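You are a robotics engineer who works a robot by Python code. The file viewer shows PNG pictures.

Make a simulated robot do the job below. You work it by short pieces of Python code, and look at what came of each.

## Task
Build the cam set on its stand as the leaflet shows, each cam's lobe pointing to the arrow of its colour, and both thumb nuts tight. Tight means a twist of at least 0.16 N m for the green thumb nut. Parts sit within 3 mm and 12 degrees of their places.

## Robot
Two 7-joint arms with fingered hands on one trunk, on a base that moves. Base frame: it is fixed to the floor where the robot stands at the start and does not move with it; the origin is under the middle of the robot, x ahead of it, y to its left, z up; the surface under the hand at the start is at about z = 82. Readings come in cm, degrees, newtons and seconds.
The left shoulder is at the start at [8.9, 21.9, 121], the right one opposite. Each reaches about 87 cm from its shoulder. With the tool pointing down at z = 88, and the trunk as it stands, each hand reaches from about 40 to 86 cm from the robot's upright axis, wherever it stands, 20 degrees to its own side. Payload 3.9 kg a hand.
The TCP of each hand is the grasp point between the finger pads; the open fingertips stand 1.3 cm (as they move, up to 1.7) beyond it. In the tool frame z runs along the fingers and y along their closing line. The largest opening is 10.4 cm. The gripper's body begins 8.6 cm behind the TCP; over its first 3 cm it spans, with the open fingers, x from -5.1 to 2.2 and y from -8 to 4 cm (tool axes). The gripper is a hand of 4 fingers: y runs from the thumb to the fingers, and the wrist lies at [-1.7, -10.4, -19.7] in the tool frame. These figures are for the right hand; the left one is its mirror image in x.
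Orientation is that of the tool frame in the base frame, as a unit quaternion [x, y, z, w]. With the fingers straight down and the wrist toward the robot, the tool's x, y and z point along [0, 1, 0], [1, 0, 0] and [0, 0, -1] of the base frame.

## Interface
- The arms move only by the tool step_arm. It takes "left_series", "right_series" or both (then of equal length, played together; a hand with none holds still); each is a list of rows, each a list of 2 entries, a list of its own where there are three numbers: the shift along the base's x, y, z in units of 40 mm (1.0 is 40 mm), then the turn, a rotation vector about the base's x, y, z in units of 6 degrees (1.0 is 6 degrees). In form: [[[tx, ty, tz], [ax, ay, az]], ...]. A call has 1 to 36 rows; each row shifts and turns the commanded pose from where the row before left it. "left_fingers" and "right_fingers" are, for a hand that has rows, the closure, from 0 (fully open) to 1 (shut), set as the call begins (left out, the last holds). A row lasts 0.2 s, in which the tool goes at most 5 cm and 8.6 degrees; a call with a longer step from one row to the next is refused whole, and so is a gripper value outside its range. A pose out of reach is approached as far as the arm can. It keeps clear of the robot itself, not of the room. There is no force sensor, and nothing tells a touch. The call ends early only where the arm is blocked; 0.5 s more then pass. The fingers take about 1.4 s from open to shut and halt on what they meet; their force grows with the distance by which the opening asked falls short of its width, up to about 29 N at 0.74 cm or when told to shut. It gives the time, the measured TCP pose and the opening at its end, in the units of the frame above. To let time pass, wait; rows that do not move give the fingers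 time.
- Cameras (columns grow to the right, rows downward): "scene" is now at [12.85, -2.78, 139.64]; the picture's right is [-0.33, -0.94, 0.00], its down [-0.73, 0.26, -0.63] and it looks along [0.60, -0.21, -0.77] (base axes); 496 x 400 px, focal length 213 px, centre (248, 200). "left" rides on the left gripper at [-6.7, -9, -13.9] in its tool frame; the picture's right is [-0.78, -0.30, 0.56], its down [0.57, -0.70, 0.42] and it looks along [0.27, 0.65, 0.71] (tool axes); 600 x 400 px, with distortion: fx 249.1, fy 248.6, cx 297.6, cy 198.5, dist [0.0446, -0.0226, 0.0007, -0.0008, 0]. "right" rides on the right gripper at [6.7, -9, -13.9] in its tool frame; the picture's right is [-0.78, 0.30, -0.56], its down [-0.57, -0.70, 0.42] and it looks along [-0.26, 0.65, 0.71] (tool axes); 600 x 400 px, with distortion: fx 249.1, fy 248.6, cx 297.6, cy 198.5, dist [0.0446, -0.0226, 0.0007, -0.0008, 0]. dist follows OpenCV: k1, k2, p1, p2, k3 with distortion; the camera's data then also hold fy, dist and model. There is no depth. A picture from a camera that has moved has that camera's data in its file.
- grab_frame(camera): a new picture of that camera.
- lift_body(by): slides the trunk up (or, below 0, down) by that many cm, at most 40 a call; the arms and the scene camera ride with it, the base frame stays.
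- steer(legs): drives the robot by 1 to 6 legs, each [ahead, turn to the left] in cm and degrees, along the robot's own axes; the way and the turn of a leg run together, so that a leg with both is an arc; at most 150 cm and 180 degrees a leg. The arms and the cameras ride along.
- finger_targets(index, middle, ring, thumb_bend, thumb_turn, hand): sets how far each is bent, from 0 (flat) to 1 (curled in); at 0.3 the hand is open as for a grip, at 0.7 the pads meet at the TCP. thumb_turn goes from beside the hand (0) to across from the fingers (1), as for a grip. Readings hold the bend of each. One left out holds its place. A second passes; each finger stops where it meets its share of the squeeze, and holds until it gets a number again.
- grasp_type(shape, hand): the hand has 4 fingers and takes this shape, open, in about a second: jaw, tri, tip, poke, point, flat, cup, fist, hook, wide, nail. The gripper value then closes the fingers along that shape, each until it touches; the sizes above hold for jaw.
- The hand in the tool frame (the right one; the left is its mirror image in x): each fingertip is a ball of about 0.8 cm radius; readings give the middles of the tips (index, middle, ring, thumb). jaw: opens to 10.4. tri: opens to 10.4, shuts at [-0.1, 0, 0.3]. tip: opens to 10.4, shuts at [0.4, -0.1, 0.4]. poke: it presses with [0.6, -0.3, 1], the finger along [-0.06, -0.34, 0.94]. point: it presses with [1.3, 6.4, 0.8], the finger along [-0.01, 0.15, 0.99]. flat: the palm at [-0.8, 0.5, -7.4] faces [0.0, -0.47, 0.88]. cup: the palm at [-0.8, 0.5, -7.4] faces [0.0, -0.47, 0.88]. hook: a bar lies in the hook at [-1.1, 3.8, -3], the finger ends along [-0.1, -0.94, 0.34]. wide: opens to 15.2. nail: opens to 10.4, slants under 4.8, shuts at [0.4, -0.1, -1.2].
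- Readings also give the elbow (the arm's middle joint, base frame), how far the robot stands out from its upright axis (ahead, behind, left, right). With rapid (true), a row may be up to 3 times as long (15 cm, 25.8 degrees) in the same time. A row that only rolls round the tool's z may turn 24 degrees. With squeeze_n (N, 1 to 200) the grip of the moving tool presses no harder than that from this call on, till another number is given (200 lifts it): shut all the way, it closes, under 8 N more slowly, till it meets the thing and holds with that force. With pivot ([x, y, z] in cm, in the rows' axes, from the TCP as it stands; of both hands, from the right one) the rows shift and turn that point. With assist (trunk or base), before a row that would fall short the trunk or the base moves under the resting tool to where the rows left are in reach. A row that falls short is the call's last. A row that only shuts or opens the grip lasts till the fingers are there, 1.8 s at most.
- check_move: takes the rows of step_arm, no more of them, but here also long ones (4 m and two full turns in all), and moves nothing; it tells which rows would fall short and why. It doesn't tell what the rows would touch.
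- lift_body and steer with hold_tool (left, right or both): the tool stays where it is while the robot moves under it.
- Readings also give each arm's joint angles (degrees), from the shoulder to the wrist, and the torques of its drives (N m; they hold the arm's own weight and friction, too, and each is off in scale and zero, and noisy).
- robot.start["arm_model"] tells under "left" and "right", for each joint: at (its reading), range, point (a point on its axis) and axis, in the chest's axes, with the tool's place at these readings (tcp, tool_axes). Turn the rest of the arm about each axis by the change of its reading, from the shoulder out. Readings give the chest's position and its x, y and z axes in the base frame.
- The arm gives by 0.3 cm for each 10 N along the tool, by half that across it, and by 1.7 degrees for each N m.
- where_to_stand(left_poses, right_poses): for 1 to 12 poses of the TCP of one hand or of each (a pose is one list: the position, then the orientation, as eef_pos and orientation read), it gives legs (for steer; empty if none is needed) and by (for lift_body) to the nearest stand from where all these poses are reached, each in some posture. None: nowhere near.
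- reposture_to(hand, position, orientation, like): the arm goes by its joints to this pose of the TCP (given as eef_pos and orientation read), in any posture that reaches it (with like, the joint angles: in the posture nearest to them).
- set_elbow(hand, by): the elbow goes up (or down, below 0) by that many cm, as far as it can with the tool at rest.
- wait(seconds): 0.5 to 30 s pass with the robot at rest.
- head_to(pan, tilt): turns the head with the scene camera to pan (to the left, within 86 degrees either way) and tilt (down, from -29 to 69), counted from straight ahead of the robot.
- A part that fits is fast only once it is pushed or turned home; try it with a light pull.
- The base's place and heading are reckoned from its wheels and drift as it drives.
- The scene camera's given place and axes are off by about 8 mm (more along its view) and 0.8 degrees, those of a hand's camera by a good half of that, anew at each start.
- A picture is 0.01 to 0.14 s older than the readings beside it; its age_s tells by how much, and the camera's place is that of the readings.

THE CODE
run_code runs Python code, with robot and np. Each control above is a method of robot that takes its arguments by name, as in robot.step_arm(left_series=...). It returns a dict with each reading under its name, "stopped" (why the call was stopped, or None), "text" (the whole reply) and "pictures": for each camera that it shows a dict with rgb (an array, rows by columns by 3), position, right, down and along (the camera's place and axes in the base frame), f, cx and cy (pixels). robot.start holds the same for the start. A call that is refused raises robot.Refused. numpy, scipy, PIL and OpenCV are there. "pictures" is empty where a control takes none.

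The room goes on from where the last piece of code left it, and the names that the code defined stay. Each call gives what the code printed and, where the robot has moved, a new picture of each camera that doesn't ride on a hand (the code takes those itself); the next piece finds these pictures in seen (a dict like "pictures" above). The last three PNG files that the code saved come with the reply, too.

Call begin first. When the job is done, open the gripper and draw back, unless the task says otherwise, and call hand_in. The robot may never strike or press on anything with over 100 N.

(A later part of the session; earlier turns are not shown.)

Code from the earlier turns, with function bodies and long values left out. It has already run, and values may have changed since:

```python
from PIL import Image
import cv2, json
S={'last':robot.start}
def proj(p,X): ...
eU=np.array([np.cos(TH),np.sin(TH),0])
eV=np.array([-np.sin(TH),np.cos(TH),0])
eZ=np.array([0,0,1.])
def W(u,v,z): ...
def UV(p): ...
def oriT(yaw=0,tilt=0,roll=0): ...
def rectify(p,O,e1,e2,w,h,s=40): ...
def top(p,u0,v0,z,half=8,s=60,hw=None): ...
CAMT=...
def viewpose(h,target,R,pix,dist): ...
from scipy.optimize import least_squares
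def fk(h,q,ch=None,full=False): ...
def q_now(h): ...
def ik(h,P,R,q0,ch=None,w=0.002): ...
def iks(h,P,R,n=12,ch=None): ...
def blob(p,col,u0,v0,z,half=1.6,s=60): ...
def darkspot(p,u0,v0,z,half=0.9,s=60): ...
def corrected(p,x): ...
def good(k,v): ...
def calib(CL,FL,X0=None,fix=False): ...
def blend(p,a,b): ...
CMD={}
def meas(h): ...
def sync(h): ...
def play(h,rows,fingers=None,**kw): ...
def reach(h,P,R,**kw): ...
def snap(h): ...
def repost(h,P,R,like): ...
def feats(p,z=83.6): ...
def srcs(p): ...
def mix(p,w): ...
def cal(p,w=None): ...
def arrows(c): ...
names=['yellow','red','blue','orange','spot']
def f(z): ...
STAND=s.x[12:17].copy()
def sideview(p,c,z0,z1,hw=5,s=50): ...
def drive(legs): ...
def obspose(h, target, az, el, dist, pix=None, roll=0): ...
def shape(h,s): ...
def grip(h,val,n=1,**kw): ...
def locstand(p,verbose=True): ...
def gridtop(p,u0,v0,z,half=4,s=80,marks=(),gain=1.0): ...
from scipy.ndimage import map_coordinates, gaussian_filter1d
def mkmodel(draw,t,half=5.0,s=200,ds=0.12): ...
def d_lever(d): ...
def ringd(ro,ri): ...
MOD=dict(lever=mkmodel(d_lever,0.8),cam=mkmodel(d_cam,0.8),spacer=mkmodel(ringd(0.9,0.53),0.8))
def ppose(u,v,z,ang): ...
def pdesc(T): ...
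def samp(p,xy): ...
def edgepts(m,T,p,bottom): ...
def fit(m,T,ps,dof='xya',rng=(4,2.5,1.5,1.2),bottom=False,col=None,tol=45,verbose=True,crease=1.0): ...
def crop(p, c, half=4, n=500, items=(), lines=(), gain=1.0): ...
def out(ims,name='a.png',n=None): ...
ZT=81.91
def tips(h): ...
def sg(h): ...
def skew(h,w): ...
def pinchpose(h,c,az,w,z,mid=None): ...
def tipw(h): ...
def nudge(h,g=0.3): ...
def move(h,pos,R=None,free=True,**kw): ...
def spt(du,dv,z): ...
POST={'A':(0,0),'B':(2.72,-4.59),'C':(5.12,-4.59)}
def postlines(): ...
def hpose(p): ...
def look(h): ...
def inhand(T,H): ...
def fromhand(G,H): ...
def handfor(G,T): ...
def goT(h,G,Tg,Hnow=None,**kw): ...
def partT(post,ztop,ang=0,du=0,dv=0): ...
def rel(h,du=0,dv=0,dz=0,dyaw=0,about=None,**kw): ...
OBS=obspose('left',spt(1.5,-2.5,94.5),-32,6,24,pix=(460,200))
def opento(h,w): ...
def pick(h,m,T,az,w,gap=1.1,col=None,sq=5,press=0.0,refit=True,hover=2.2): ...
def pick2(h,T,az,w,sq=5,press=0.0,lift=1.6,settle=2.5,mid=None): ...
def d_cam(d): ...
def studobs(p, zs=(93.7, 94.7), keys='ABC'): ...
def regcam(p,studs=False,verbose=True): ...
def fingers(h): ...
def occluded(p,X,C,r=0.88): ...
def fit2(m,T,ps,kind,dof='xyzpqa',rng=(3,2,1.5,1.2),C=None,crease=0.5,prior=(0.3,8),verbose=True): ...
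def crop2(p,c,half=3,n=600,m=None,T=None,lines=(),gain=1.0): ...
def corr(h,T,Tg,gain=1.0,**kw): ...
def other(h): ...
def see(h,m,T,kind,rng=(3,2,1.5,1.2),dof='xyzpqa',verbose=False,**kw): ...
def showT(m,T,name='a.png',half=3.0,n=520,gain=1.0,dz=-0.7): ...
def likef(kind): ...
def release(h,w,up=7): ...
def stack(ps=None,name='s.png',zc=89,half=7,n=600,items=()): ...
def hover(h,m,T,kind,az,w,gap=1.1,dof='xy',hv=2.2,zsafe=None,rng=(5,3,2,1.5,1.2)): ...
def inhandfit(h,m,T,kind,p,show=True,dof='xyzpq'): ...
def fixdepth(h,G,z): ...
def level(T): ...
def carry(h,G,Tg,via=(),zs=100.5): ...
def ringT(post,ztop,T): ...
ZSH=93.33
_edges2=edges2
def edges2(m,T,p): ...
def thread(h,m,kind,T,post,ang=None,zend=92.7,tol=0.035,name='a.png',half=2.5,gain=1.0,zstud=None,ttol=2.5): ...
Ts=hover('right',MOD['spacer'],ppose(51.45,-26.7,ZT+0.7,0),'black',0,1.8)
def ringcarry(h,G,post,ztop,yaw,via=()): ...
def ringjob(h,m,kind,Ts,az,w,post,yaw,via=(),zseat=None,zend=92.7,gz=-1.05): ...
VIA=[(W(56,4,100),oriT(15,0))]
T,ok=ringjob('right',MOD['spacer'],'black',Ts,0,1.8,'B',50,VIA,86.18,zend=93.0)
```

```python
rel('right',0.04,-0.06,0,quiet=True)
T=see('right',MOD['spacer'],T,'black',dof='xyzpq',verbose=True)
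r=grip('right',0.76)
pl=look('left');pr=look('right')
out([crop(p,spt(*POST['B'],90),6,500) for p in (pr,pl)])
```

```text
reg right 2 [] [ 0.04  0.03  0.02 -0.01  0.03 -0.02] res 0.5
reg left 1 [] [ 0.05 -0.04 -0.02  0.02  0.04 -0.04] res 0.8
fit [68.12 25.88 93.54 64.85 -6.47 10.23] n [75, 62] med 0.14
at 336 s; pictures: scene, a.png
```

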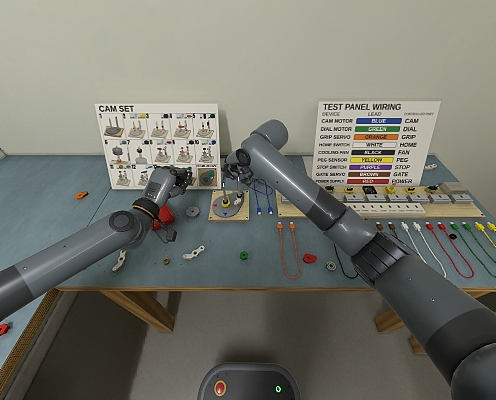

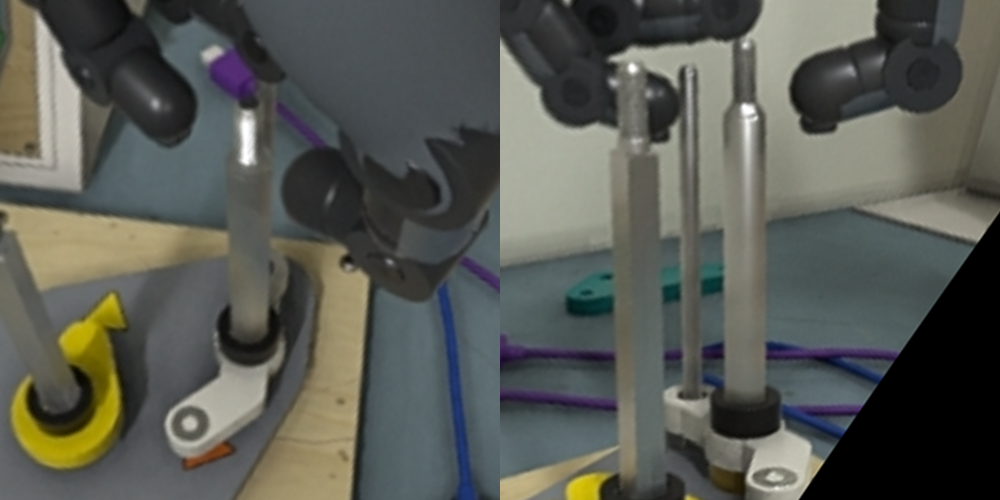

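```python
rel('right',0,0,8,step=1.5,free=True,quiet=True)
stack(items=[(MOD['spacer'],partT('B',86.18))],n=450); fit2(MOD['spacer'],partT('B',86.18),S['ps'],'black',dof='z')
QOBS=q_now('left').copy()
move('right',W(58,12,101),oriT(30,0),quiet=True)
move('left',OBS[0]+W(-6,10,6),OBS[1])
R=oriT(0,5);P=viewpose('left',W(46,60,82),R,(470,260),32); print(UV(P))
if reach('left',P,R): move('left',P,R)
pl=look('left')
Image.fromarray(top(pl,47,55,82.7,8,36,hw=20)).save('a.png')
```

```text
fit [68.12 25.82 86.22  0.35  0.    0.  ] n [94, 108] med 0.2
left at [ 58.48  51.07 104.11] err [ 0.02 -0.04 -0.09] rot [ 0.1 -0.1  0.2] w 0.0 q [-23  84   0 132 109  27 -36] elb [  8  73 117]
[46.51 70.12 99.28]
left at [46.39 70.06 99.36] err [-0.12 -0.06  0.08] rot [-0.2  0.  -0.1] w 0.0 q [ 12 143 -46 131 125  -1   1] elb [ 10  64 141]
at 345 s; pictures: scene, s.png, a.png
```

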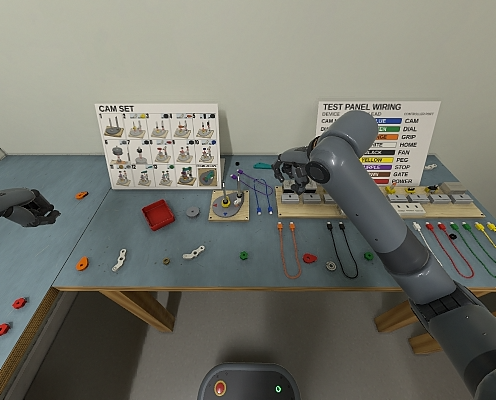

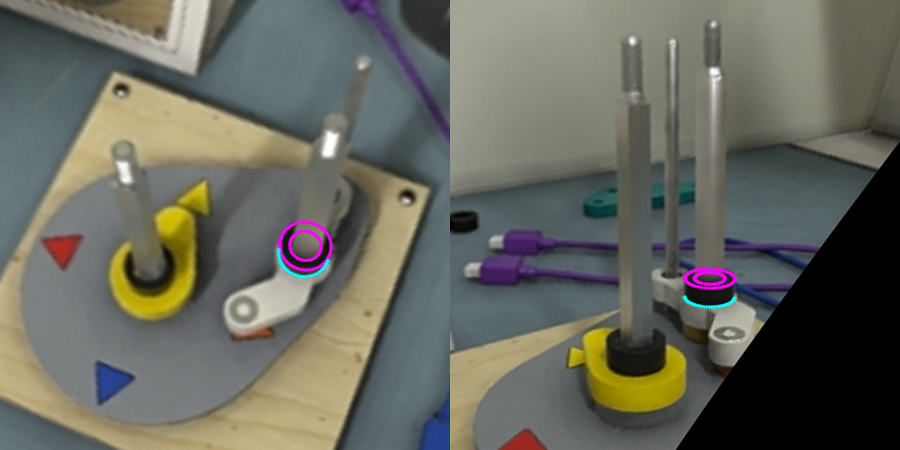

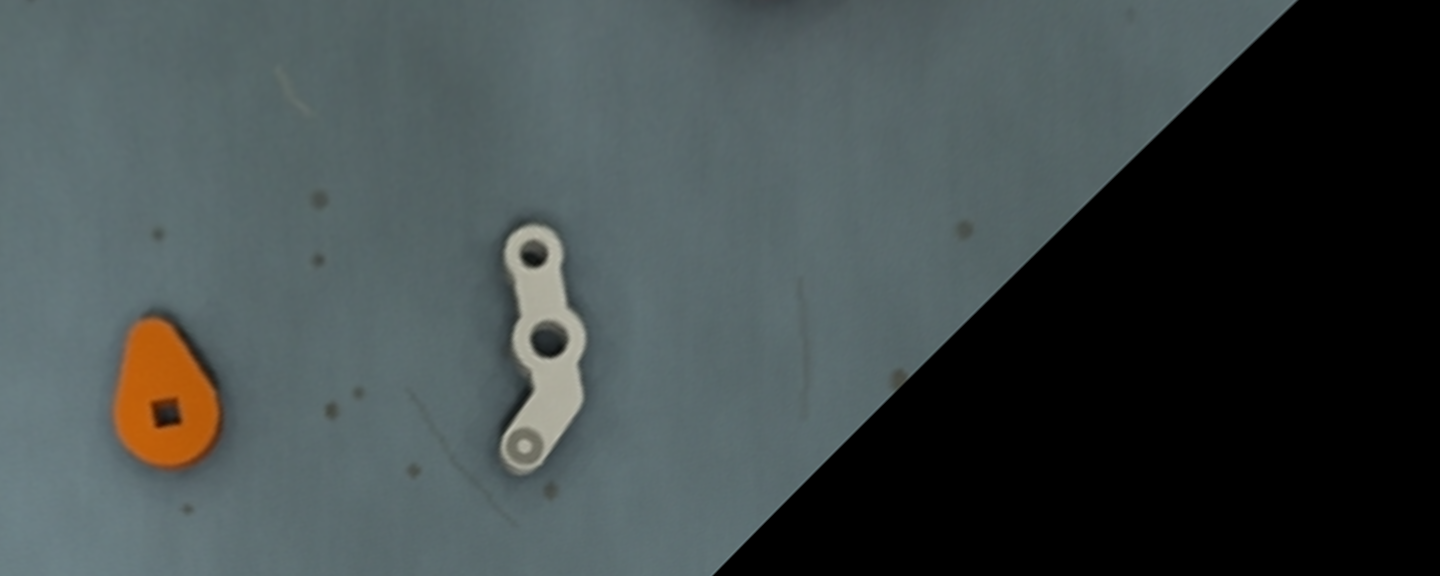

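```python
To=fit2(MOD['cam'],ppose(43.55,70.35,ZT+0.8,10),[pl],'orange','xya',prior=(1,20))
Tl1=fit2(MOD['lever'],ppose(45.55,59.75,ZT+0.8,10),[pl],'white','xya',prior=(1,20))
P,R=pinchpose('left',To[0],-65,3.0,102)
sol=iks('left',P,R,6)
for q in sol: print(q.round(),UV(fk('left',q,full=True)[2][3]).round())
```

```text
fit [43.58 70.4  82.71 10.24  0.    0.  ] n [160] med 0.19
fit [45.58 59.74 82.71 10.28  0.    0.  ] n [232] med 0.12
[ 40. 125. -75.  97. -16.  58.  82.] [  8.  70. 133.]
[-29.  81.  30.  87. -61.  79. 108.] [  6.  73. 117.]
[-24.  74.  39. 108. 110. -85. -49.] [  6.  72. 114.]
at 345 s; pictures: none, as the robot has not moved
```

```python
move('left',W(48,66,106),oriT(-10,5),quiet=True)
q,e=ik('left',W(48,66,104),oriT(-40,0),np.array([-10,50,30,120,70,-90,-30.]));print(q.round(),e)
repost('left',W(48,66,104),oriT(-40,0),q)
shape('left','nail')
To=hover('left',MOD['cam'],To,'orange',-65,3.0,dof='xya')
```

```text
[ -5.  60.  33. 117.  89. -92. -25.] 0.0003282840344829895
None [ 48.05  66.05 104.03] [ -5.1  59.2  32.8 116.9  88.5 -92.6 -25.1]
left at [43.99 70.58 83.7 ] err [-0.   -0.05 -0.05] rot [0. 0. 0.] w 4.12 q [-13  47  24 102  82 -86 -62] elb [  7  66 101]
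fit [43.65 70.44 82.71 10.85  0.    0.  ] n [153] med 0.21
at 356 s; pictures: scene, a.png
```

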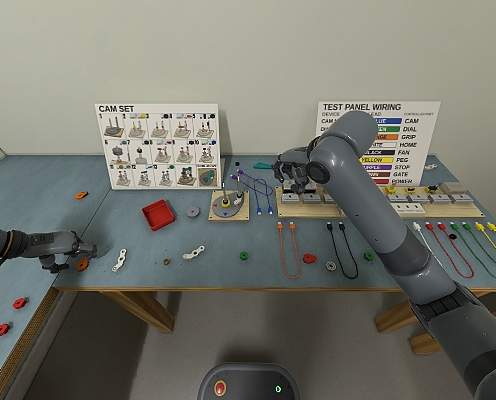

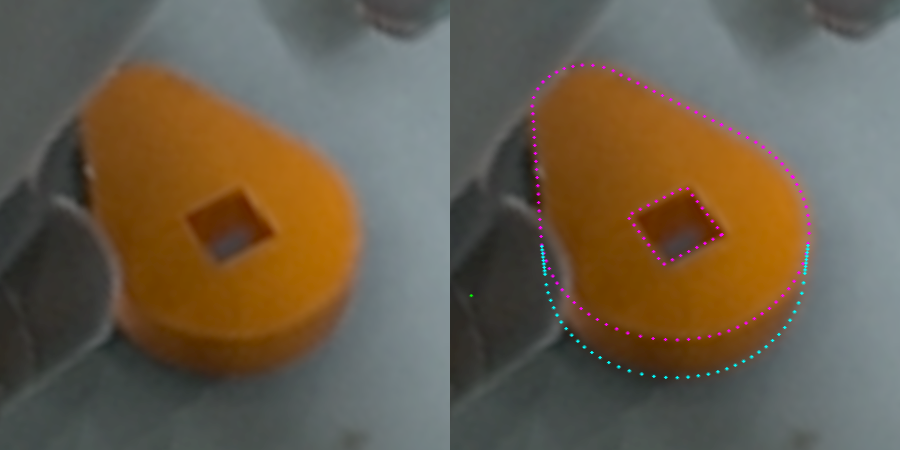

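```python
move('right',W(54,-12,102),oriT(10,0),quiet=True)
def putdown(h,m,kind,G,u,v,ang,w,zs=92):
    Tg=ppose(u,v,ZT+m['t']+1.0,ang)
    P,R=CMD[h]; move(h,[P[0],P[1],max(P[2],zs)],None,step=2,quiet=True)
    Pg,Rg=handfor(G,Tg)
    if not reach(h,[Pg[0],Pg[1],zs],Rg,step=2.5,rstep=5): raise Exception('no reach')
    move(h,[Pg[0],Pg[1],zs],Rg,step=2.5,rstep=5,quiet=True)
    if not reach(h,Pg-[0,0,1],Rg): raise Exception('no reach')
    move(h,Pg,Rg,step=1.5)
    move(h,[Pg[0],Pg[1],ZT-0.36+0.12],Rg,step=0.3,free=False,quiet=True)
    grip(h,1-(w+0.9)/10.3); rel(h,dz=3,step=1,quiet=True)
    p=look(h); p['own']=1
    T=fit2(m,ppose(u,v,ZT+m['t'],ang),[p],kind,'xya',(6,4,3,2,1.5,1.2),C=fingers(h),prior=(1,20))
    out([crop2(p,T[0],4,450,m,T)]); rel(h,dz=7,step=2,quiet=True,free=True)
    return T
T,p=pick2('left',To,-65,3.0,settle=1)
T,G=inhandfit('left',MOD['cam'],T,'orange',p,show=False,dof='xyzpqa'); G=fixdepth('left',G,-1.05)
if 2.0<S['last']['left_grip_width']<3.1:
    To=putdown('left',MOD['cam'],'orange',G,54,19.5,-10,3.0)
```

```text
left at [44.09 70.68 81.59] err [0.03 0.01 0.04] rot [ 0.1 -0.   0.1] w 4.13 q [-12  46  22  99  81 -84 -64] elb [  7  66 101]
closed 2.36 (array([-0.86,  1.71, -1.11]), array([-0.05, -2.23, -1.28]))
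lifted 2.28
settled 2.28 (array([-0.86,  1.71, -1.11]), array([-0.07, -2.18, -1.35]))
fit [43.92 70.41 83.76  6.11 -2.59 -2.4 ] n [88] med 0.15
G [-0.28  0.12 -0.62]
left at [54.53 19.53 82.76] err [0.09 0.06 0.12] rot [-0.3  0.2  0.1] w 2.26 q [ 29  24 -41 102  52 -69 -16] elb [27 53 97]
fit [54.11 19.53 82.71 -4.25  0.    0.  ] n [157] med 0.18
at 376 s; pictures: scene, a.png
```

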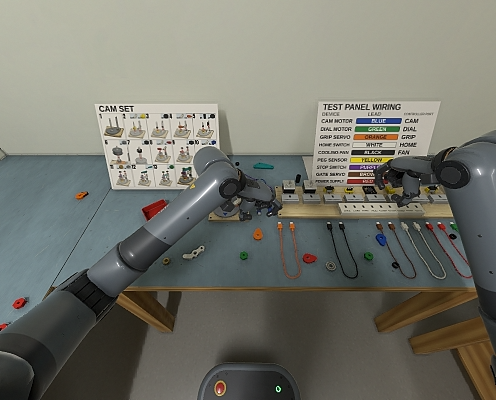

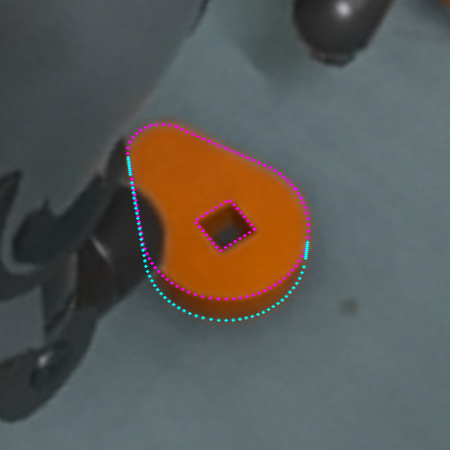

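```python
Tl1=hover('left',MOD['lever'],Tl1,'white',-80,2.04,dof='xya')
T,p=pick2('left',Tl1,-80,2.04,settle=0.5)
T,G=inhandfit('left',MOD['lever'],T,'white',p,show=False,dof='xyzpqa'); G=fixdepth('left',G,-1.05)
if 1.0<S['last']['left_grip_width']<2.1:
    Tl1=putdown('left',MOD['lever'],'white',G,52.5,28.5,-5,2.04,zs=88)
```

```text
left at [46.02 59.94 83.73] err [-0.02  0.06 -0.02] rot [0.  0.2 0. ] w 3.15 q [-10  48  11 112  82 -83 -58] elb [  8  66 101]
fit [45.64 59.84 82.71 10.23  0.    0.  ] n [185] med 0.12
left at [46.05 60.04 81.61] err [-0.05  0.06  0.06] rot [ 0.1 -0.3 -0. ] w 3.15 q [-10  47   9 109  81 -81 -60] elb [  8  66 100]
closed 1.54 (array([-0.77,  1.29, -1.17]), array([-0.11, -1.82, -1.46]))
lifted 1.51
settled 1.51 (array([-0.77,  1.29, -1.17]), array([-0.11, -1.82, -1.46]))
fit [45.57 59.93 84.2   6.22 -0.94  0.47] n [143] med 0.08
G [-0.45 -0.15 -1.  ]
left at [52.93 28.39 82.59] err [-0.05 -0.05 -0.06] rot [-0.1 -0.  -0.2] w 1.44 q [ 20  32 -32 110  59 -75 -32] elb [23 57 97]
fit [52.47 28.49 82.71 -5.49  0.    0.  ] n [197] med 0.17
at 397 s; pictures: scene, a.png
```

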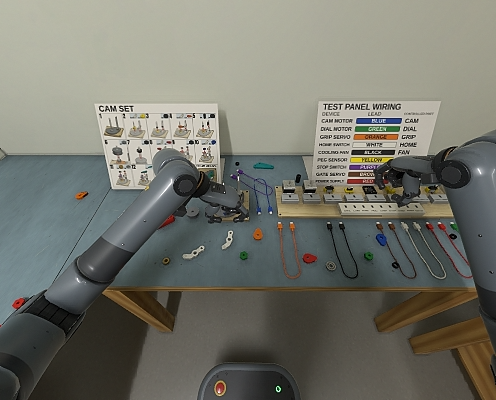

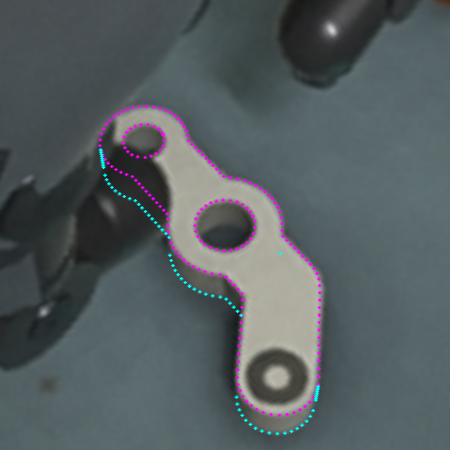

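```python
move('left',W(52,34,103),None,quiet=True)
shape('left','fist')
PARK=(OBS[0]+W(-6,6,7),OBS[1])
if reach('left',*PARK): move('left',*PARK)
move('left',*OBS[:2])
pl=look('left'); ql=regcam(pl,True)
def setref(ql): S['ref']=ql
def flowreg(p):
    ref=S['ref']; g0=cv2.cvtColor(ref['rgb'],cv2.COLOR_RGB2GRAY); g1=cv2.cvtColor(p['rgb'],cv2.COLOR_RGB2GRAY)
    X=np.array([spt(*POST[k],z) for k in 'ABC' for z in (90,91.5)]+[W(77.5,v,z) for v in (34,36,38) for z in (85,87)]+[spt(0,3.7,84),spt(5,5.5,83.3),W(81,27,82.5),W(84,27,82.5),W(89,18,82.5)])
    a=proj(ref,X).astype(np.float32); k=(a[:,0]>8)&(a[:,0]<592)&(a[:,1]>8)&(a[:,1]<392); a=a[k]
    b,st,er=cv2.calcOpticalFlowPyrLK(g0,g1,a[:,None],None,winSize=(21,21),maxLevel=1,criteria=(3,50,0.001))
    return (b[:,0]-a)
setref(ql)
Tl1=hover('right',MOD['lever'],Tl1,'white',84.5,2.04,dof='xya')
print(flowreg(look('left')))
```

```text
left at [ 58.57  47.09 105.26] err [ 0.12 -0.02  0.06] rot [ 0.  0. -0.] w 0.02 q [-12  12   9 136  57 -33 -32] elb [ 7 51 92]
left at [64.47 41.03 98.26] err [ 0.01 -0.08  0.06] rot [ 0.1  0.  -0.1] w 0.02 q [ -6  13  -5 120  51 -18 -34] elb [10 51 92]
reg left 1 [('A', -0.14, np.float64(0.53)), ('B', -0.16, np.float64(0.53)), ('C', -0.15, np.float64(0.48))] [ 0.05 -0.1  -0.02  0.12  0.08 -0.  ] res 1.4
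right at [52.94 28.23 83.65] err [ 0.01 -0.16 -0.1 ] rot [ 0.  -0.1 -0.1] w 3.2 q [ 30  21 -46 104  44 -70 -10] elb [27 -7 97]
fit [52.46 28.48 82.71 -5.62  0.    0.  ] n [218] med 0.1
[[ 0.35 -0.98]
 [ 1.18 -0.06]
 [ 1.    0.02]
 [ 4.72  4.27]
 [ 1.1   0.23]
 [ 6.13  6.11]
 [ 0.31 -0.3 ]
 [-0.53 -1.41]
 [ 0.37  0.62]
 [ 0.13 -0.31]
 [ 0.2  -0.21]
 [ 0.52 -0.16]
 [ 0.72 -0.5 ]
 [-0.65 -1.15]
 [-0.51 -0.08]
 [ 0.39 -0.25]
 [ 0.55 -0.38]]
at 413 s; pictures: scene, a.png
```

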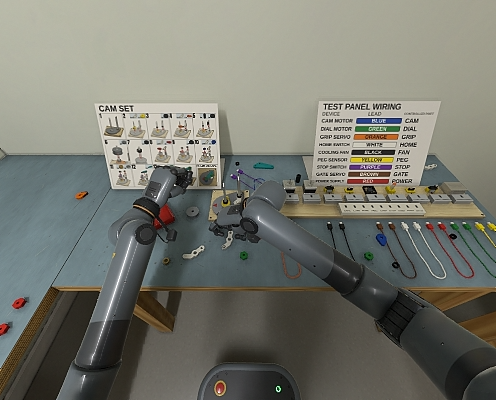

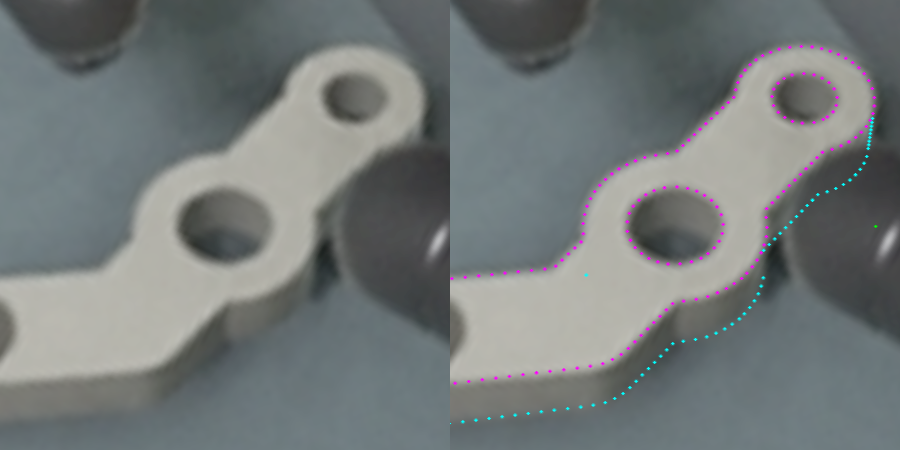

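```python
ZTOP={'A':86.2,'B':86.2}
def studobs(p):
    o=[]
    for k in 'ABC':
        c=spt(*POST[k],94); d=c-p['position']; d[2]=0; d/=np.linalg.norm(d); e1=np.array([d[1],-d[0],0]); s=100
        az=np.arctan2(d@eV,d@eU)-np.radians(STAND[3])
        bands=[(93.75,94.7,0.54)] if k!='C' else [(93.2,93.9,0.42)]
        if ZTOP['A' if k=='A' else 'B']<90.3: bands.append((90.8,92.0,{'A':0.7*(abs(np.cos(az))+abs(np.sin(az))),'B':0.97,'C':0.42}[k]))
        for z0,z1,w in bands:
            im=rectify(p,np.array([c[0],c[1],z1])-1.0*e1,e1,-eZ,2.0,z1-z0,s).astype(float).mean(2)
            if im[:,int(100-w*50-15):int(100+w*50+15)].min()<55 and np.percentile(im[:,int(100-w*50-15):int(100+w*50+15)],8)<62: continue
            g=np.abs(np.gradient(gaussian_filter1d(im.mean(0),1.5))); xs=(np.arange(200)+.5)/s-1
            offs=np.arange(-0.25,0.25,0.005); gl=np.interp(offs-w/2,xs,g); gr=np.interp(offs+w/2,xs,g); sc=np.sqrt(gl*gr); j=sc.argmax()
            if sc[j]<0.8 or j in (0,len(offs)-1): continue
            X=np.array([c[0],c[1],(z0+z1)/2]); o.append((k,X,X+offs[j]*e1,e1,round(float(sc[j]),1)))
    return o
def regcam(p,studs=False,verbose=True):
    X=arrows(STAND); obs=[]
    for i,c in enumerate(names[:4]):
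        u,v,_=UV(X[i]); a=proj(p,X[i])[0]
        if not(8<a[0]<592 and 8<a[1]<392): continue
        b=blob(p,c,u,v,STAND[2],half=1.3)
        if b and 0.76<b[1]<0.93 and np.linalg.norm(b[0]-X[i])<0.5: obs.append((X[i],proj(p,b[0])[0]))
    so=studobs(p) if studs else []
    sp=[(X0,proj(p,X1)[0],(proj(p,X1+0.1*e)-proj(p,X1))[0]) for k,X0,X1,e,wd in so]
    def f(x):
        q=corrected(p,x); res=[(proj(q,X0)[0]-a)/(0.3 if studs else 0.15) for X0,a in obs]+[[(proj(q,X0)[0]-a)@n/np.linalg.norm(n)/0.2] for X0,a,n in sp]
        return np.concatenate(res+[x[:3]/0.1,x[3:]/0.12])
    s=least_squares(f,np.zeros(6)); s=least_squares(f,s.x,loss='soft_l1'); q=corrected(p,s.x)
    if verbose: print('reg',p['hand'],len(obs),[(k,round(float((X1-X0)@e),2),wd) for k,X0,X1,e,wd in so],s.x,'res',np.abs(s.fun).max().round(1))
    q['dx']=s.x; return q
regcam(pl,True)
T,p=pick2('right',Tl1,84.5,2.04,settle=0.5,press=0.05)
T,G=inhandfit('right',MOD['lever'],T,'white',p,show=False,dof='xyzpqa'); G=fixdepth('right',G,-1.05)
if 1.0<S['last']['right_grip_width']<2.1:
    T=carry('right',G,partT('B',96.6,2))
    T=see('right',MOD['lever'],T,'white',rng=(4,3,2,1.5,1.2),verbose=True); showT(MOD['lever'],T,half=3.6)
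```

```text
reg left 1 [('A', -0.14, 6.1), ('A', -0.14, 3.1), ('B', -0.15, 6.3), ('B', -0.16, 3.7), ('C', -0.14, 4.8), ('C', -0.14, 5.3)] [ 0.04 -0.13 -0.05  0.08  0.06  0.01] res 1.3
right at [52.97 28.27 81.59] err [ 0.05 -0.11  0.09] rot [ 0.  -0.2 -0.1] w 3.2 q [ 29  21 -47 102  43 -67 -12] elb [27 -7 96]
closed 2.12 (array([ 0.96,  1.52, -1.18]), array([ 0.05, -1.96, -1.31]))
lifted 1.47
settled 1.48 (array([ 0.76,  1.33, -1.17]), array([ 0.03, -1.79, -1.26]))
fit [ 53.16  28.74  83.09  -2.81  -2.65 -22.81] n [140] med 0.21
G [-0.1   0.46 -0.02]
right at [68.59 25.51 95.61] err [0.02 0.   0.03] rot [-0.   0.   0.2] w 1.48 q [ 71  10 -45  58  59 -86 -26] elb [ 40   3 113]
reg right 2 [] [-0.01  0.03  0.03 -0.03 -0.01  0.  ] res 0.3
reg left 1 [('A', -0.09, 2.4), ('B', -0.12, 1.8), ('C', -0.09, 4.0), ('C', -0.08, 2.4)] [ 0.01 -0.1  -0.03  0.08  0.04  0.  ] res 2.5
fit [68.21 25.75 96.39  4.43  1.77 -1.05] n [127, 42] med 0.25
at 422 s; pictures: scene, a.png
```

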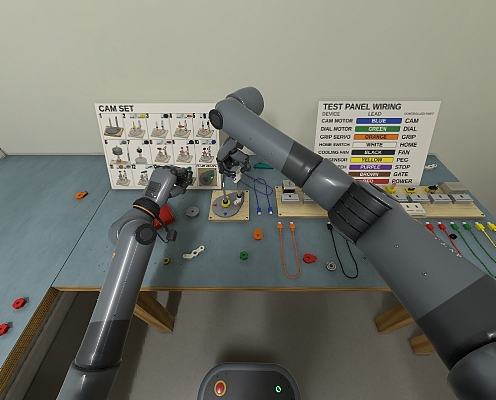

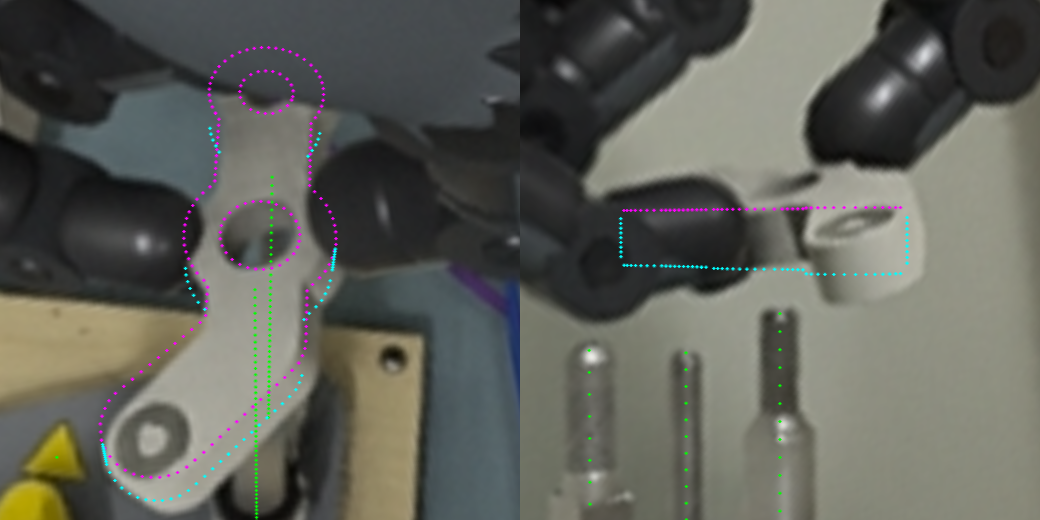

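```python
def nominalG(h,T0,Hpick,z=-1.05):
    a,b=tips(h); mid=(a+b)/2
    return np.array([mid[0]+0.03*sg(h),mid[1],z]),Hpick.inv()*T0[1]
Rpick=pinchpose('right',Tl1[0],84.5,2.04,0)[1]
G=nominalG('right',Tl1,Rpick); print(G[0])
goT('right',G,partT('B',97.2,2),step=1,rstep=4)
T=see('right',MOD['lever'],fromhand(G,meas('right')),'white',rng=(4,3,2,1.5,1.2),verbose=True); showT(MOD['lever'],T,half=3.6)
```

```text
[ 0.43 -0.23 -1.05]
right at [68.66 25.84 96.11] err [ 0.08 -0.11 -0.04] rot [-0.1 -0.   0.2] w 1.48 q [ 60  16 -33  69  68 -79 -34] elb [ 38  -1 108]
reg right 2 [] [ 0.01  0.02 -0.   -0.03  0.02  0.01] res 0.2
reg left 1 [('A', -0.09, 4.2), ('B', -0.11, 4.5), ('C', -0.08, 2.9), ('C', -0.1, 3.2)] [ 0.01 -0.09 -0.02  0.08  0.05  0.  ] res 1.4
fit [68.09 25.58 97.27  6.3  -1.16 -4.48] n [162, 64] med 0.13
at 424 s; pictures: scene, a.png
```

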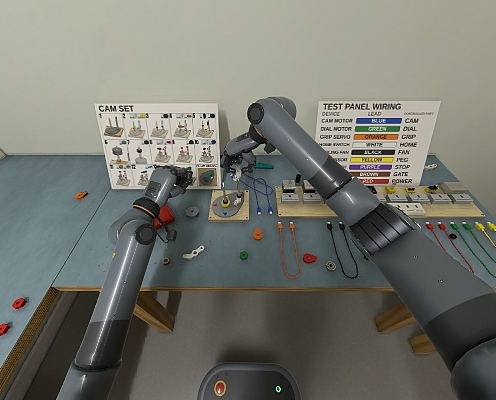

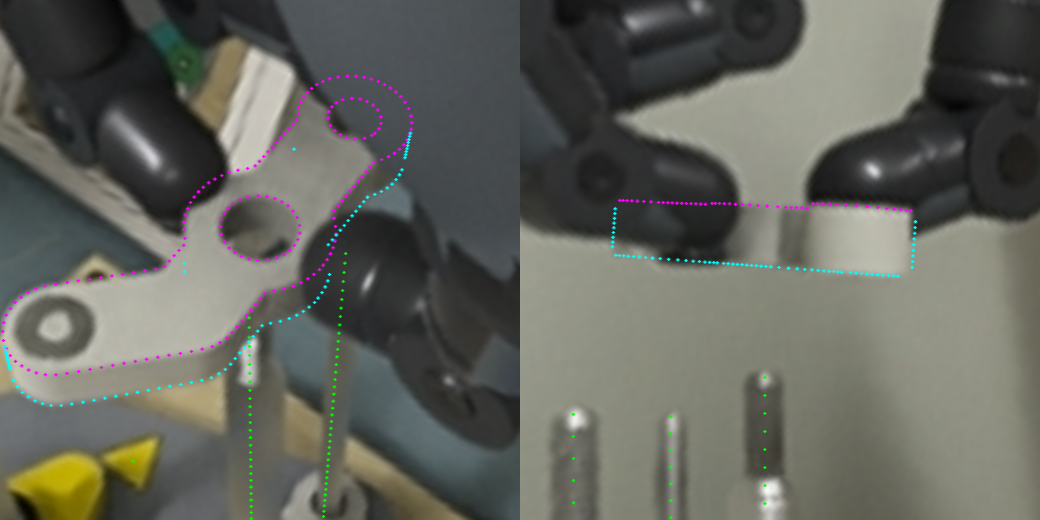

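```python
T,ok=thread('right',MOD['lever'],'white',T,'B',ang=1.0,zend=93.0,half=3.5,tol=0.05)
if ok:
    release('right',2.04); stack(items=[(MOD['lever'],partT('B',87.0))],n=500)
    Tl=fit2(MOD['lever'],partT('B',87.0),S['ps'],'white',dof='xyza')
```

```text
fit [68.05 26.   96.05  1.05 -0.35  1.59] n [163, 60] med 0.11
fit [68.16 25.77 95.99  1.08  1.07  0.64] n [164, 59] med 0.14
fit [68.11 25.81 94.44  1.9   0.11 -0.38] n [160, 54] med 0.13
fit [68.17 25.74 93.7   1.51 -1.37 -0.46] n [149, 58] med 0.11
ok True w 1.48
opened 2.83
fit [68.19 25.8  87.07 -3.02  0.    0.  ] n [213, 252] med 0.13
at 432 s; pictures: scene, a.png, s.png
```

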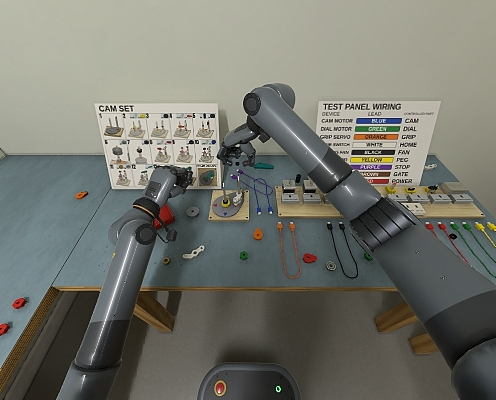

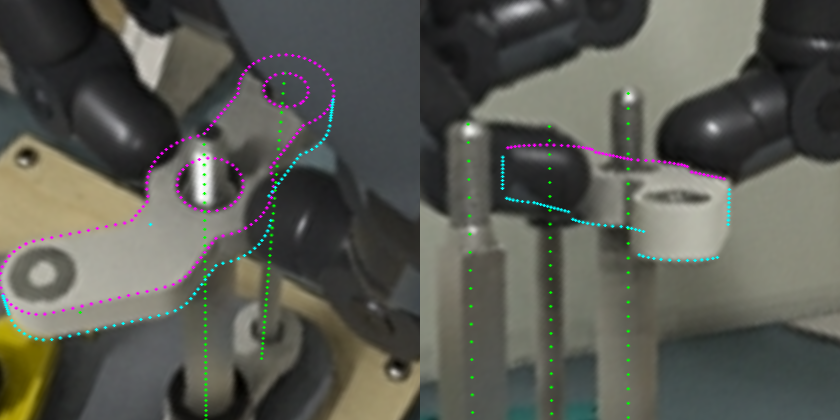

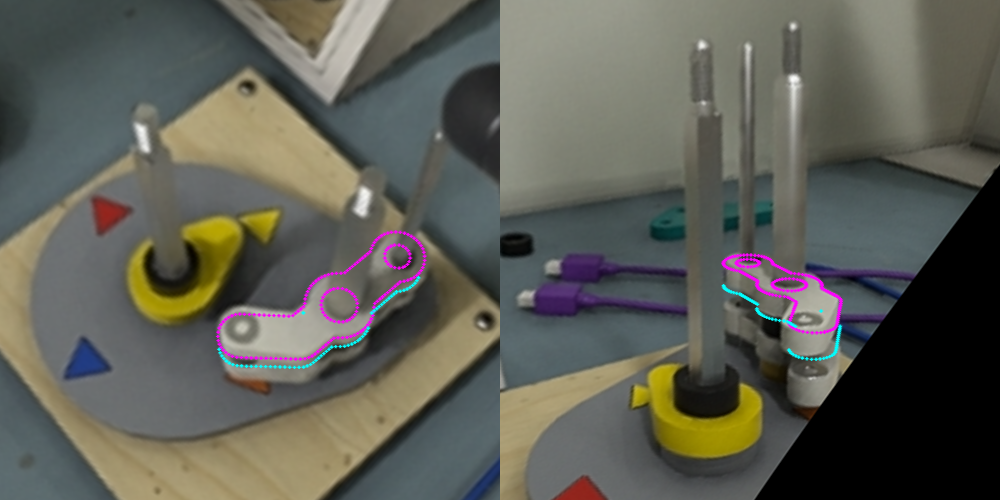

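```python
def grabpart(h,m,kind,T0,az,w,settle=0.7):
    T,p=pick2(h,T0,az,w,settle=settle)
    wd=S['last'][h+'_grip_width']
    if not (w-1.0<wd<w+0.15): out([crop(p,T[0],3)]); raise Exception('bad width')
    return nominalG(h,T0,pinchpose(h,T0[0],az,w,0)[1])
ZTOP['B']=87.0
move('right',W(57,22,101),None,quiet=True)
To=hover('right',MOD['cam'],To,'orange',101,3.0,dof='xya')
G=grabpart('right',MOD['cam'],'orange',To,101,3.0)
T=carry('right',G,partT('A',96.7,-90),via=[(W(55,20,100),oriT(8,0))])
T=see('right',MOD['cam'],T,'orange',rng=(5,4,3,2,1.5,1.2),verbose=True); showT(MOD['cam'],T,half=3.2)
```

```text
right at [54.54 19.57 83.75] err [-0.03 -0.02 -0.  ] rot [0.3 0.1 0.1] w 4.16 q [ 30  27 -35 101  66 -78 -42] elb [ 27 -11  98]
fit [54.01 19.46 82.71 -4.59  0.    0.  ] n [157] med 0.17
right at [54.58 19.52 81.6 ] err [ 0.09 -0.    0.05] rot [-0.2 -0.1  0.1] w 4.16 q [ 29  27 -36  99  65 -76 -44] elb [ 27 -10  98]
closed 2.57 (array([ 0.88,  1.8 , -1.24]), array([ 0.12, -2.26, -1.26]))
lifted 2.4
settled 2.4 (array([ 0.88,  1.8 , -1.24]), array([ 0.09, -2.1 , -1.31]))
right at [65.66 29.79 95.61] err [ 0.1  -0.1  -0.04] rot [-0.  -0.1 -0.1] w 2.39 q [ 55  13 -52  86  20 -87  60] elb [ 36   0 105]
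reg right 2 [] [ 0.01 -0.01  0.13  0.02  0.02 -0.01] res 1.3
reg left 1 [('A', -0.11, 7.7), ('A', -0.11, 2.3), ('B', -0.14, 8.1), ('B', -0.13, 4.2), ('C', -0.13, 5.9)] [ 0.01 -0.09 -0.04  0.11  0.1   0.  ] res 1.0
fit [ 65.45  30.3   96.7  -89.08  -1.38  -1.08] n [93, 55] med 0.16
at 453 s; pictures: scene, a.png
```

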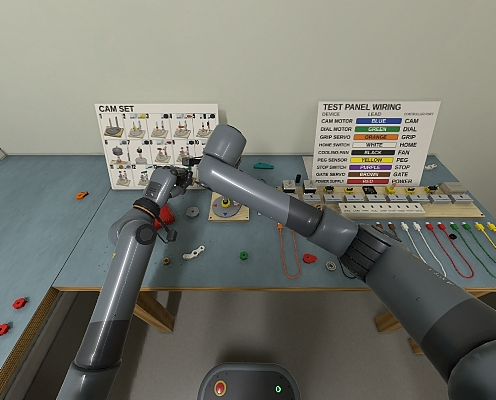

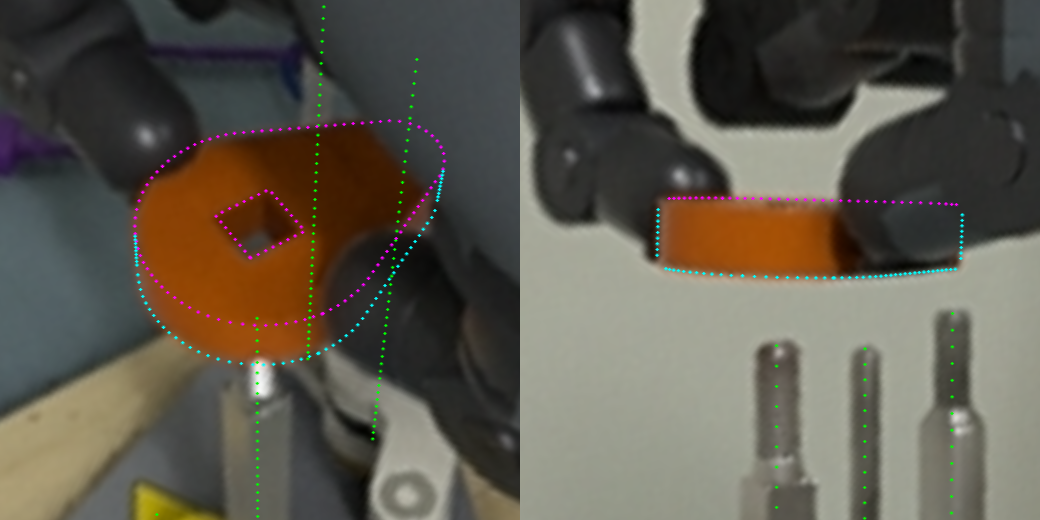

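```python
T,ok=thread('right',MOD['cam'],'orange',T,'A',ang=-90,zend=93.05,half=3.0)
if ok:
    release('right',3.0); stack(items=[(MOD['cam'],partT('A',87.0,-90))],n=500)
    fit2(MOD['cam'],partT('A',87.0,-90),S['ps'],'orange',dof='za')
```

```text
fit [ 65.35  30.43  96.15 -85.72   0.23  -0.02] n [94, 53] med 0.14
fit [ 65.41  30.35  96.05 -89.75   0.06   0.38] n [104, 55] med 0.13
fit [ 65.42  30.41  94.4  -92.98   0.03  -1.18] n [91, 46] med 0.16
fit [ 65.37  30.41  94.4  -91.33  -0.28   0.55] n [93, 43] med 0.15
fit [ 65.43  30.36  93.49 -81.49   3.33  -2.39] n [81, 43] med 0.17
ok False w 2.36
at 459 s; pictures: scene, a.png
```

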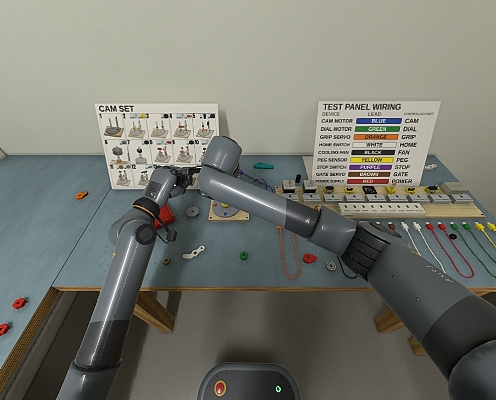

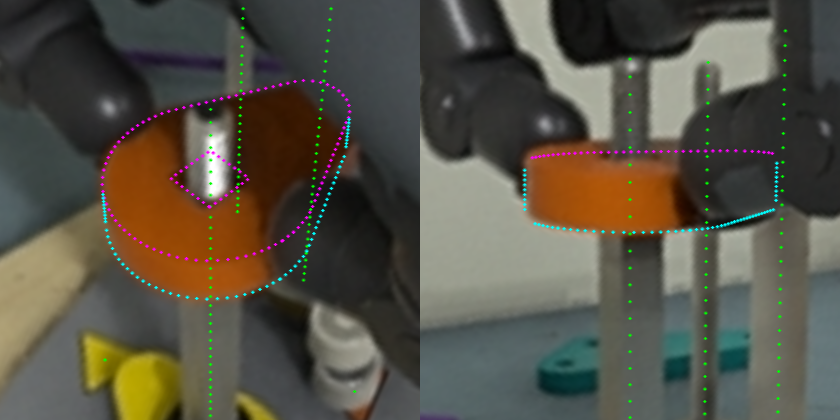

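```python
T=fit2(MOD['cam'],partT('A',93.55,-90),S['ps'],'orange',C=fingers('right'),rng=(2,1.5,1.2),prior=(0.2,3))
rel('right',dz=-0.45,step=0.25)
release('right',3.0); stack(items=[(MOD['cam'],partT('A',87.0,-90))],n=600)
fit2(MOD['cam'],partT('A',87.0,-90),S['ps'],'orange',dof='za');
fit2(MOD['lever'],partT('B',87.0),S['ps'],'white',dof='za');
```

```text
fit [ 65.37  30.39  93.58 -90.87   0.14   0.13] n [79, 42] med 0.14
right at [65.59 29.88 92.06] err [ 0.17 -0.01 -0.05] rot [ 0.2  0.1 -0.2] w 2.36 q [ 56  13 -57  83  22 -84  64] elb [ 36   0 106]
opened 3.74
fit [ 65.37  30.39  87.27 -91.25   0.     0.  ] n [125, 122] med 0.26
fit [68.12 25.82 87.1  -3.06  0.    0.  ] n [209, 183] med 0.22
at 462 s; pictures: scene, s.png
```

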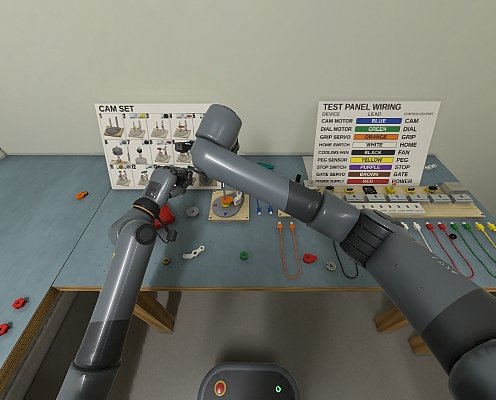

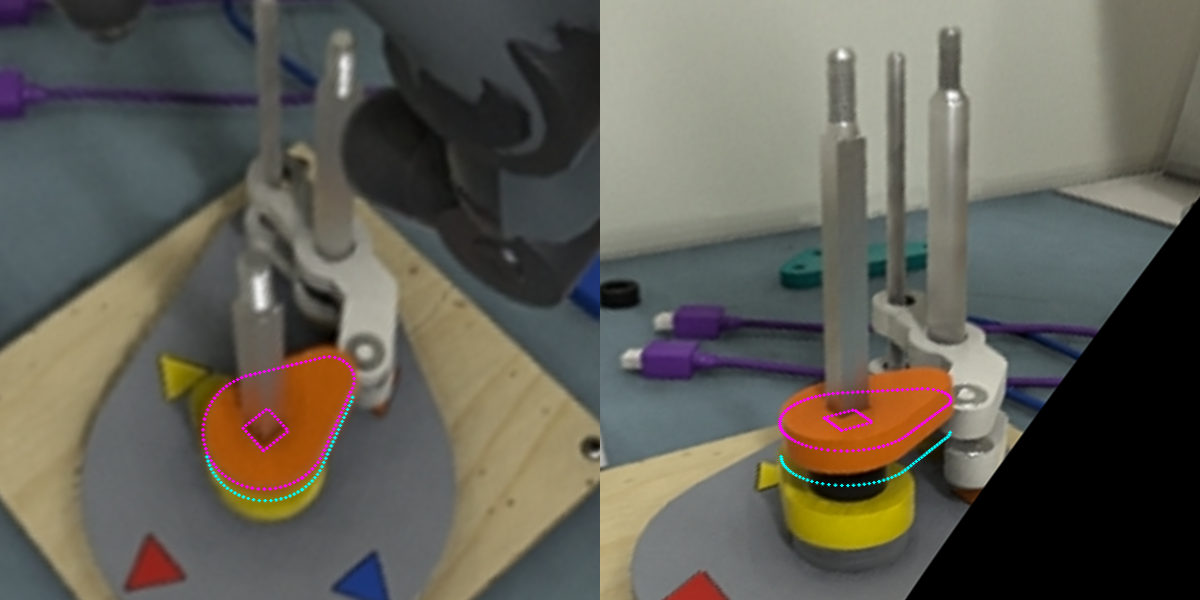

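```python
fit2(MOD['cam'],partT('A',87.8,-90),S['ps'],'orange',dof='zpqa')
move('right',W(60,14,101),oriT(40,0),quiet=True)
r=shape('right','point'); print(r['right_fingertips'])
tip=np.array(r['right_fingertips'][0])
Rp=oriT(65,8)
tgt=spt(POST['C'][0]+0.05,POST['C'][1]-0.12-0.82-0.8-0.6,86.8)
Pp=tgt-Rp.apply(tip); print(UV(Pp))
if reach('right',Pp+[0,0,12],Rp):
    move('right',Pp+W(0,-1,12),Rp)
    if reach('right',Pp+W(0,1,0),Rp):
        move('right',Pp+W(0,-1,3),Rp,step=1.5); move('right',Pp,Rp,step=0.7)
ps=[regcam(look('right'),verbose=False),regcam(look('left'),True,verbose=False)]
tw=tipw('right')[0]; print(UV(tw))
out([crop(p,spt(4,-5,88),6,550,(),[tw[None]]) for p in ps])
```

```text
fit [ 65.37  30.39  87.57 -88.52  11.07   2.06] n [137, 102] med 0.24
[[1.28, 6.35, -0.22], [-1.2, -0.87, -5.03], [-3.03, -0.99, -5.79], [1.98, 3.39, -2.67]]
[69.1  17.28 85.7 ]
right at [69.09 16.38 97.61] err [-0.01  0.1  -0.09] rot [ 0.1  0.2 -0.1] w 0.0 q [ 50  35 -32  87  74 -69 -24] elb [ 34 -12 107]
right at [69.09 16.24 88.69] err [-0.   -0.04 -0.01] rot [ 0.1 -0.1 -0.3] w 0.0 q [ 44  31 -35  82  72 -61 -31] elb [ 33 -11 104]
right at [69.1  17.34 85.73] err [0.01 0.06 0.03] rot [ 0.1 -0.   0.1] w 0.0 q [ 44  28 -37  77  71 -59 -33] elb [ 33 -10 103]
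[70.55 23.58 86.61]
at 471 s; pictures: scene, a.png
```

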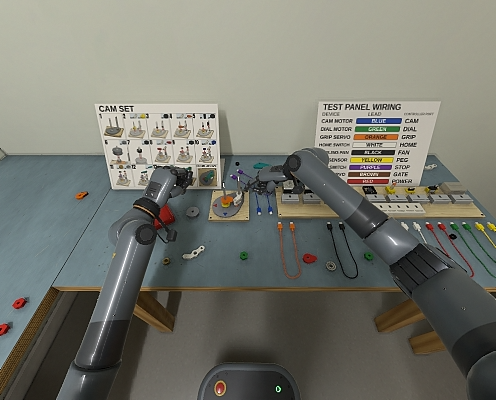

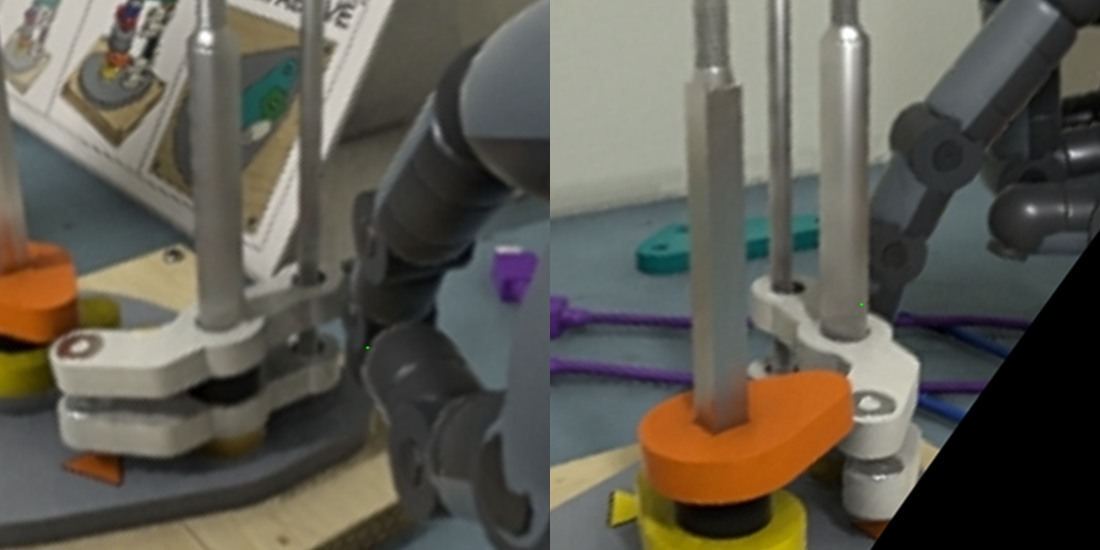

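```python
rel('right',0,0.35,0.15,step=0.2,quiet=True)
Tl=partT('B',87.05,-3)
ims=[]
for i in range(5):
    rel('right',0,0.13,0,step=0.07,quiet=True)
    ps=[regcam(look('right'),verbose=False),regcam(look('left'),True,verbose=False)]
    print(UV(tipw('right')[0]),end=' '); Tl=fit2(MOD['lever'],Tl,ps,'white',dof='xyza',prior=(0.08,8))
    ims.append(crop(ps[1],spt(1.5,-2.5,87),4,350))
    if pdesc(Tl)[3]>1.0: break
out(ims)
```

```text
[70.64 24.01 86.72] fit [68.17 25.75 87.09 -1.78  0.    0.  ] n [146, 173] med 0.26
[70.6  24.16 86.78] fit [68.18 25.75 87.08 -1.47  0.    0.  ] n [151, 181] med 0.25
[70.55 24.26 86.78] fit [68.23 25.86 87.04  4.22  0.    0.  ] n [233, 155] med 0.23
at 474 s; pictures: scene, a.png
```

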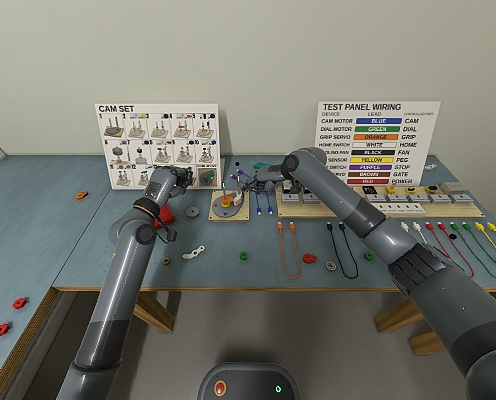

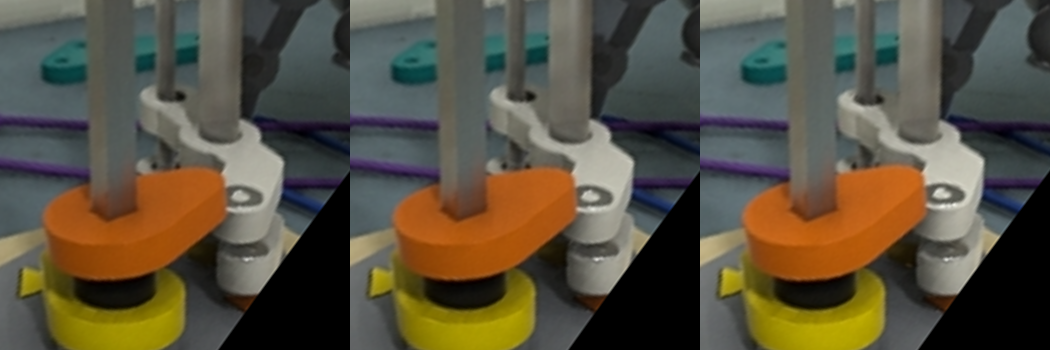

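```python
rel('right',0,-1.5,0,step=0.7,quiet=True); rel('right',0,-1,12,step=2,quiet=True,free=True)
shape('right','fist')
P,R,x=obspose('right',spt(0,-2,87),12,12,24,pix=(120,250)); print(UV(P),x)
print(UV(P+R.apply(CAMT['right'][0])),UV(P+R.apply([-1.7,-10.4,-19.7])))
move('right',W(54,14,101),oriT(20,30),quiet=True)
if P[2]>89 and reach('right',P,R): move('right',P,R,step=2)
ps=[regcam(look('right'),verbose=True),regcam(look('left'),True,verbose=False)]
Tc=fit2(MOD['cam'],partT('A',87.5,-90),ps,'orange',rng=(5,4,3,2,1.5,1.2),prior=(0.5,15))
Tl=fit2(MOD['lever'],Tl,ps,'white',prior=(0.1,8))
out([crop(ps[0],spt(0,-2,87),4,700),crop(ps[1],spt(0,-2,87),4,700,[(MOD['cam'],Tc),(MOD['lever'],Tl)])])
```

```text
[59.28 17.92 94.  ] [ 4.   64.23]
[42.42 23.51 91.99] [37.19 14.67 93.2 ]
right at [59.31 17.95 93.95] err [ 0.03  0.03 -0.05] rot [-0.3 -0.2 -0.2] w 0.0 q [  -5   14  -34  100 -105  -32  111] elb [10 -6 91]
reg right 3 [] [ 0.07  0.26  0.23  0.27 -0.24 -0.09] res 2.6
fit [ 65.37  30.35  87.34 -91.79  -1.7    5.63] n [93, 184] med 0.14
fit [68.06 25.81 87.15 -1.35 -4.96  1.93] n [219, 217] med 0.18
at 483 s; pictures: scene, a.png
```

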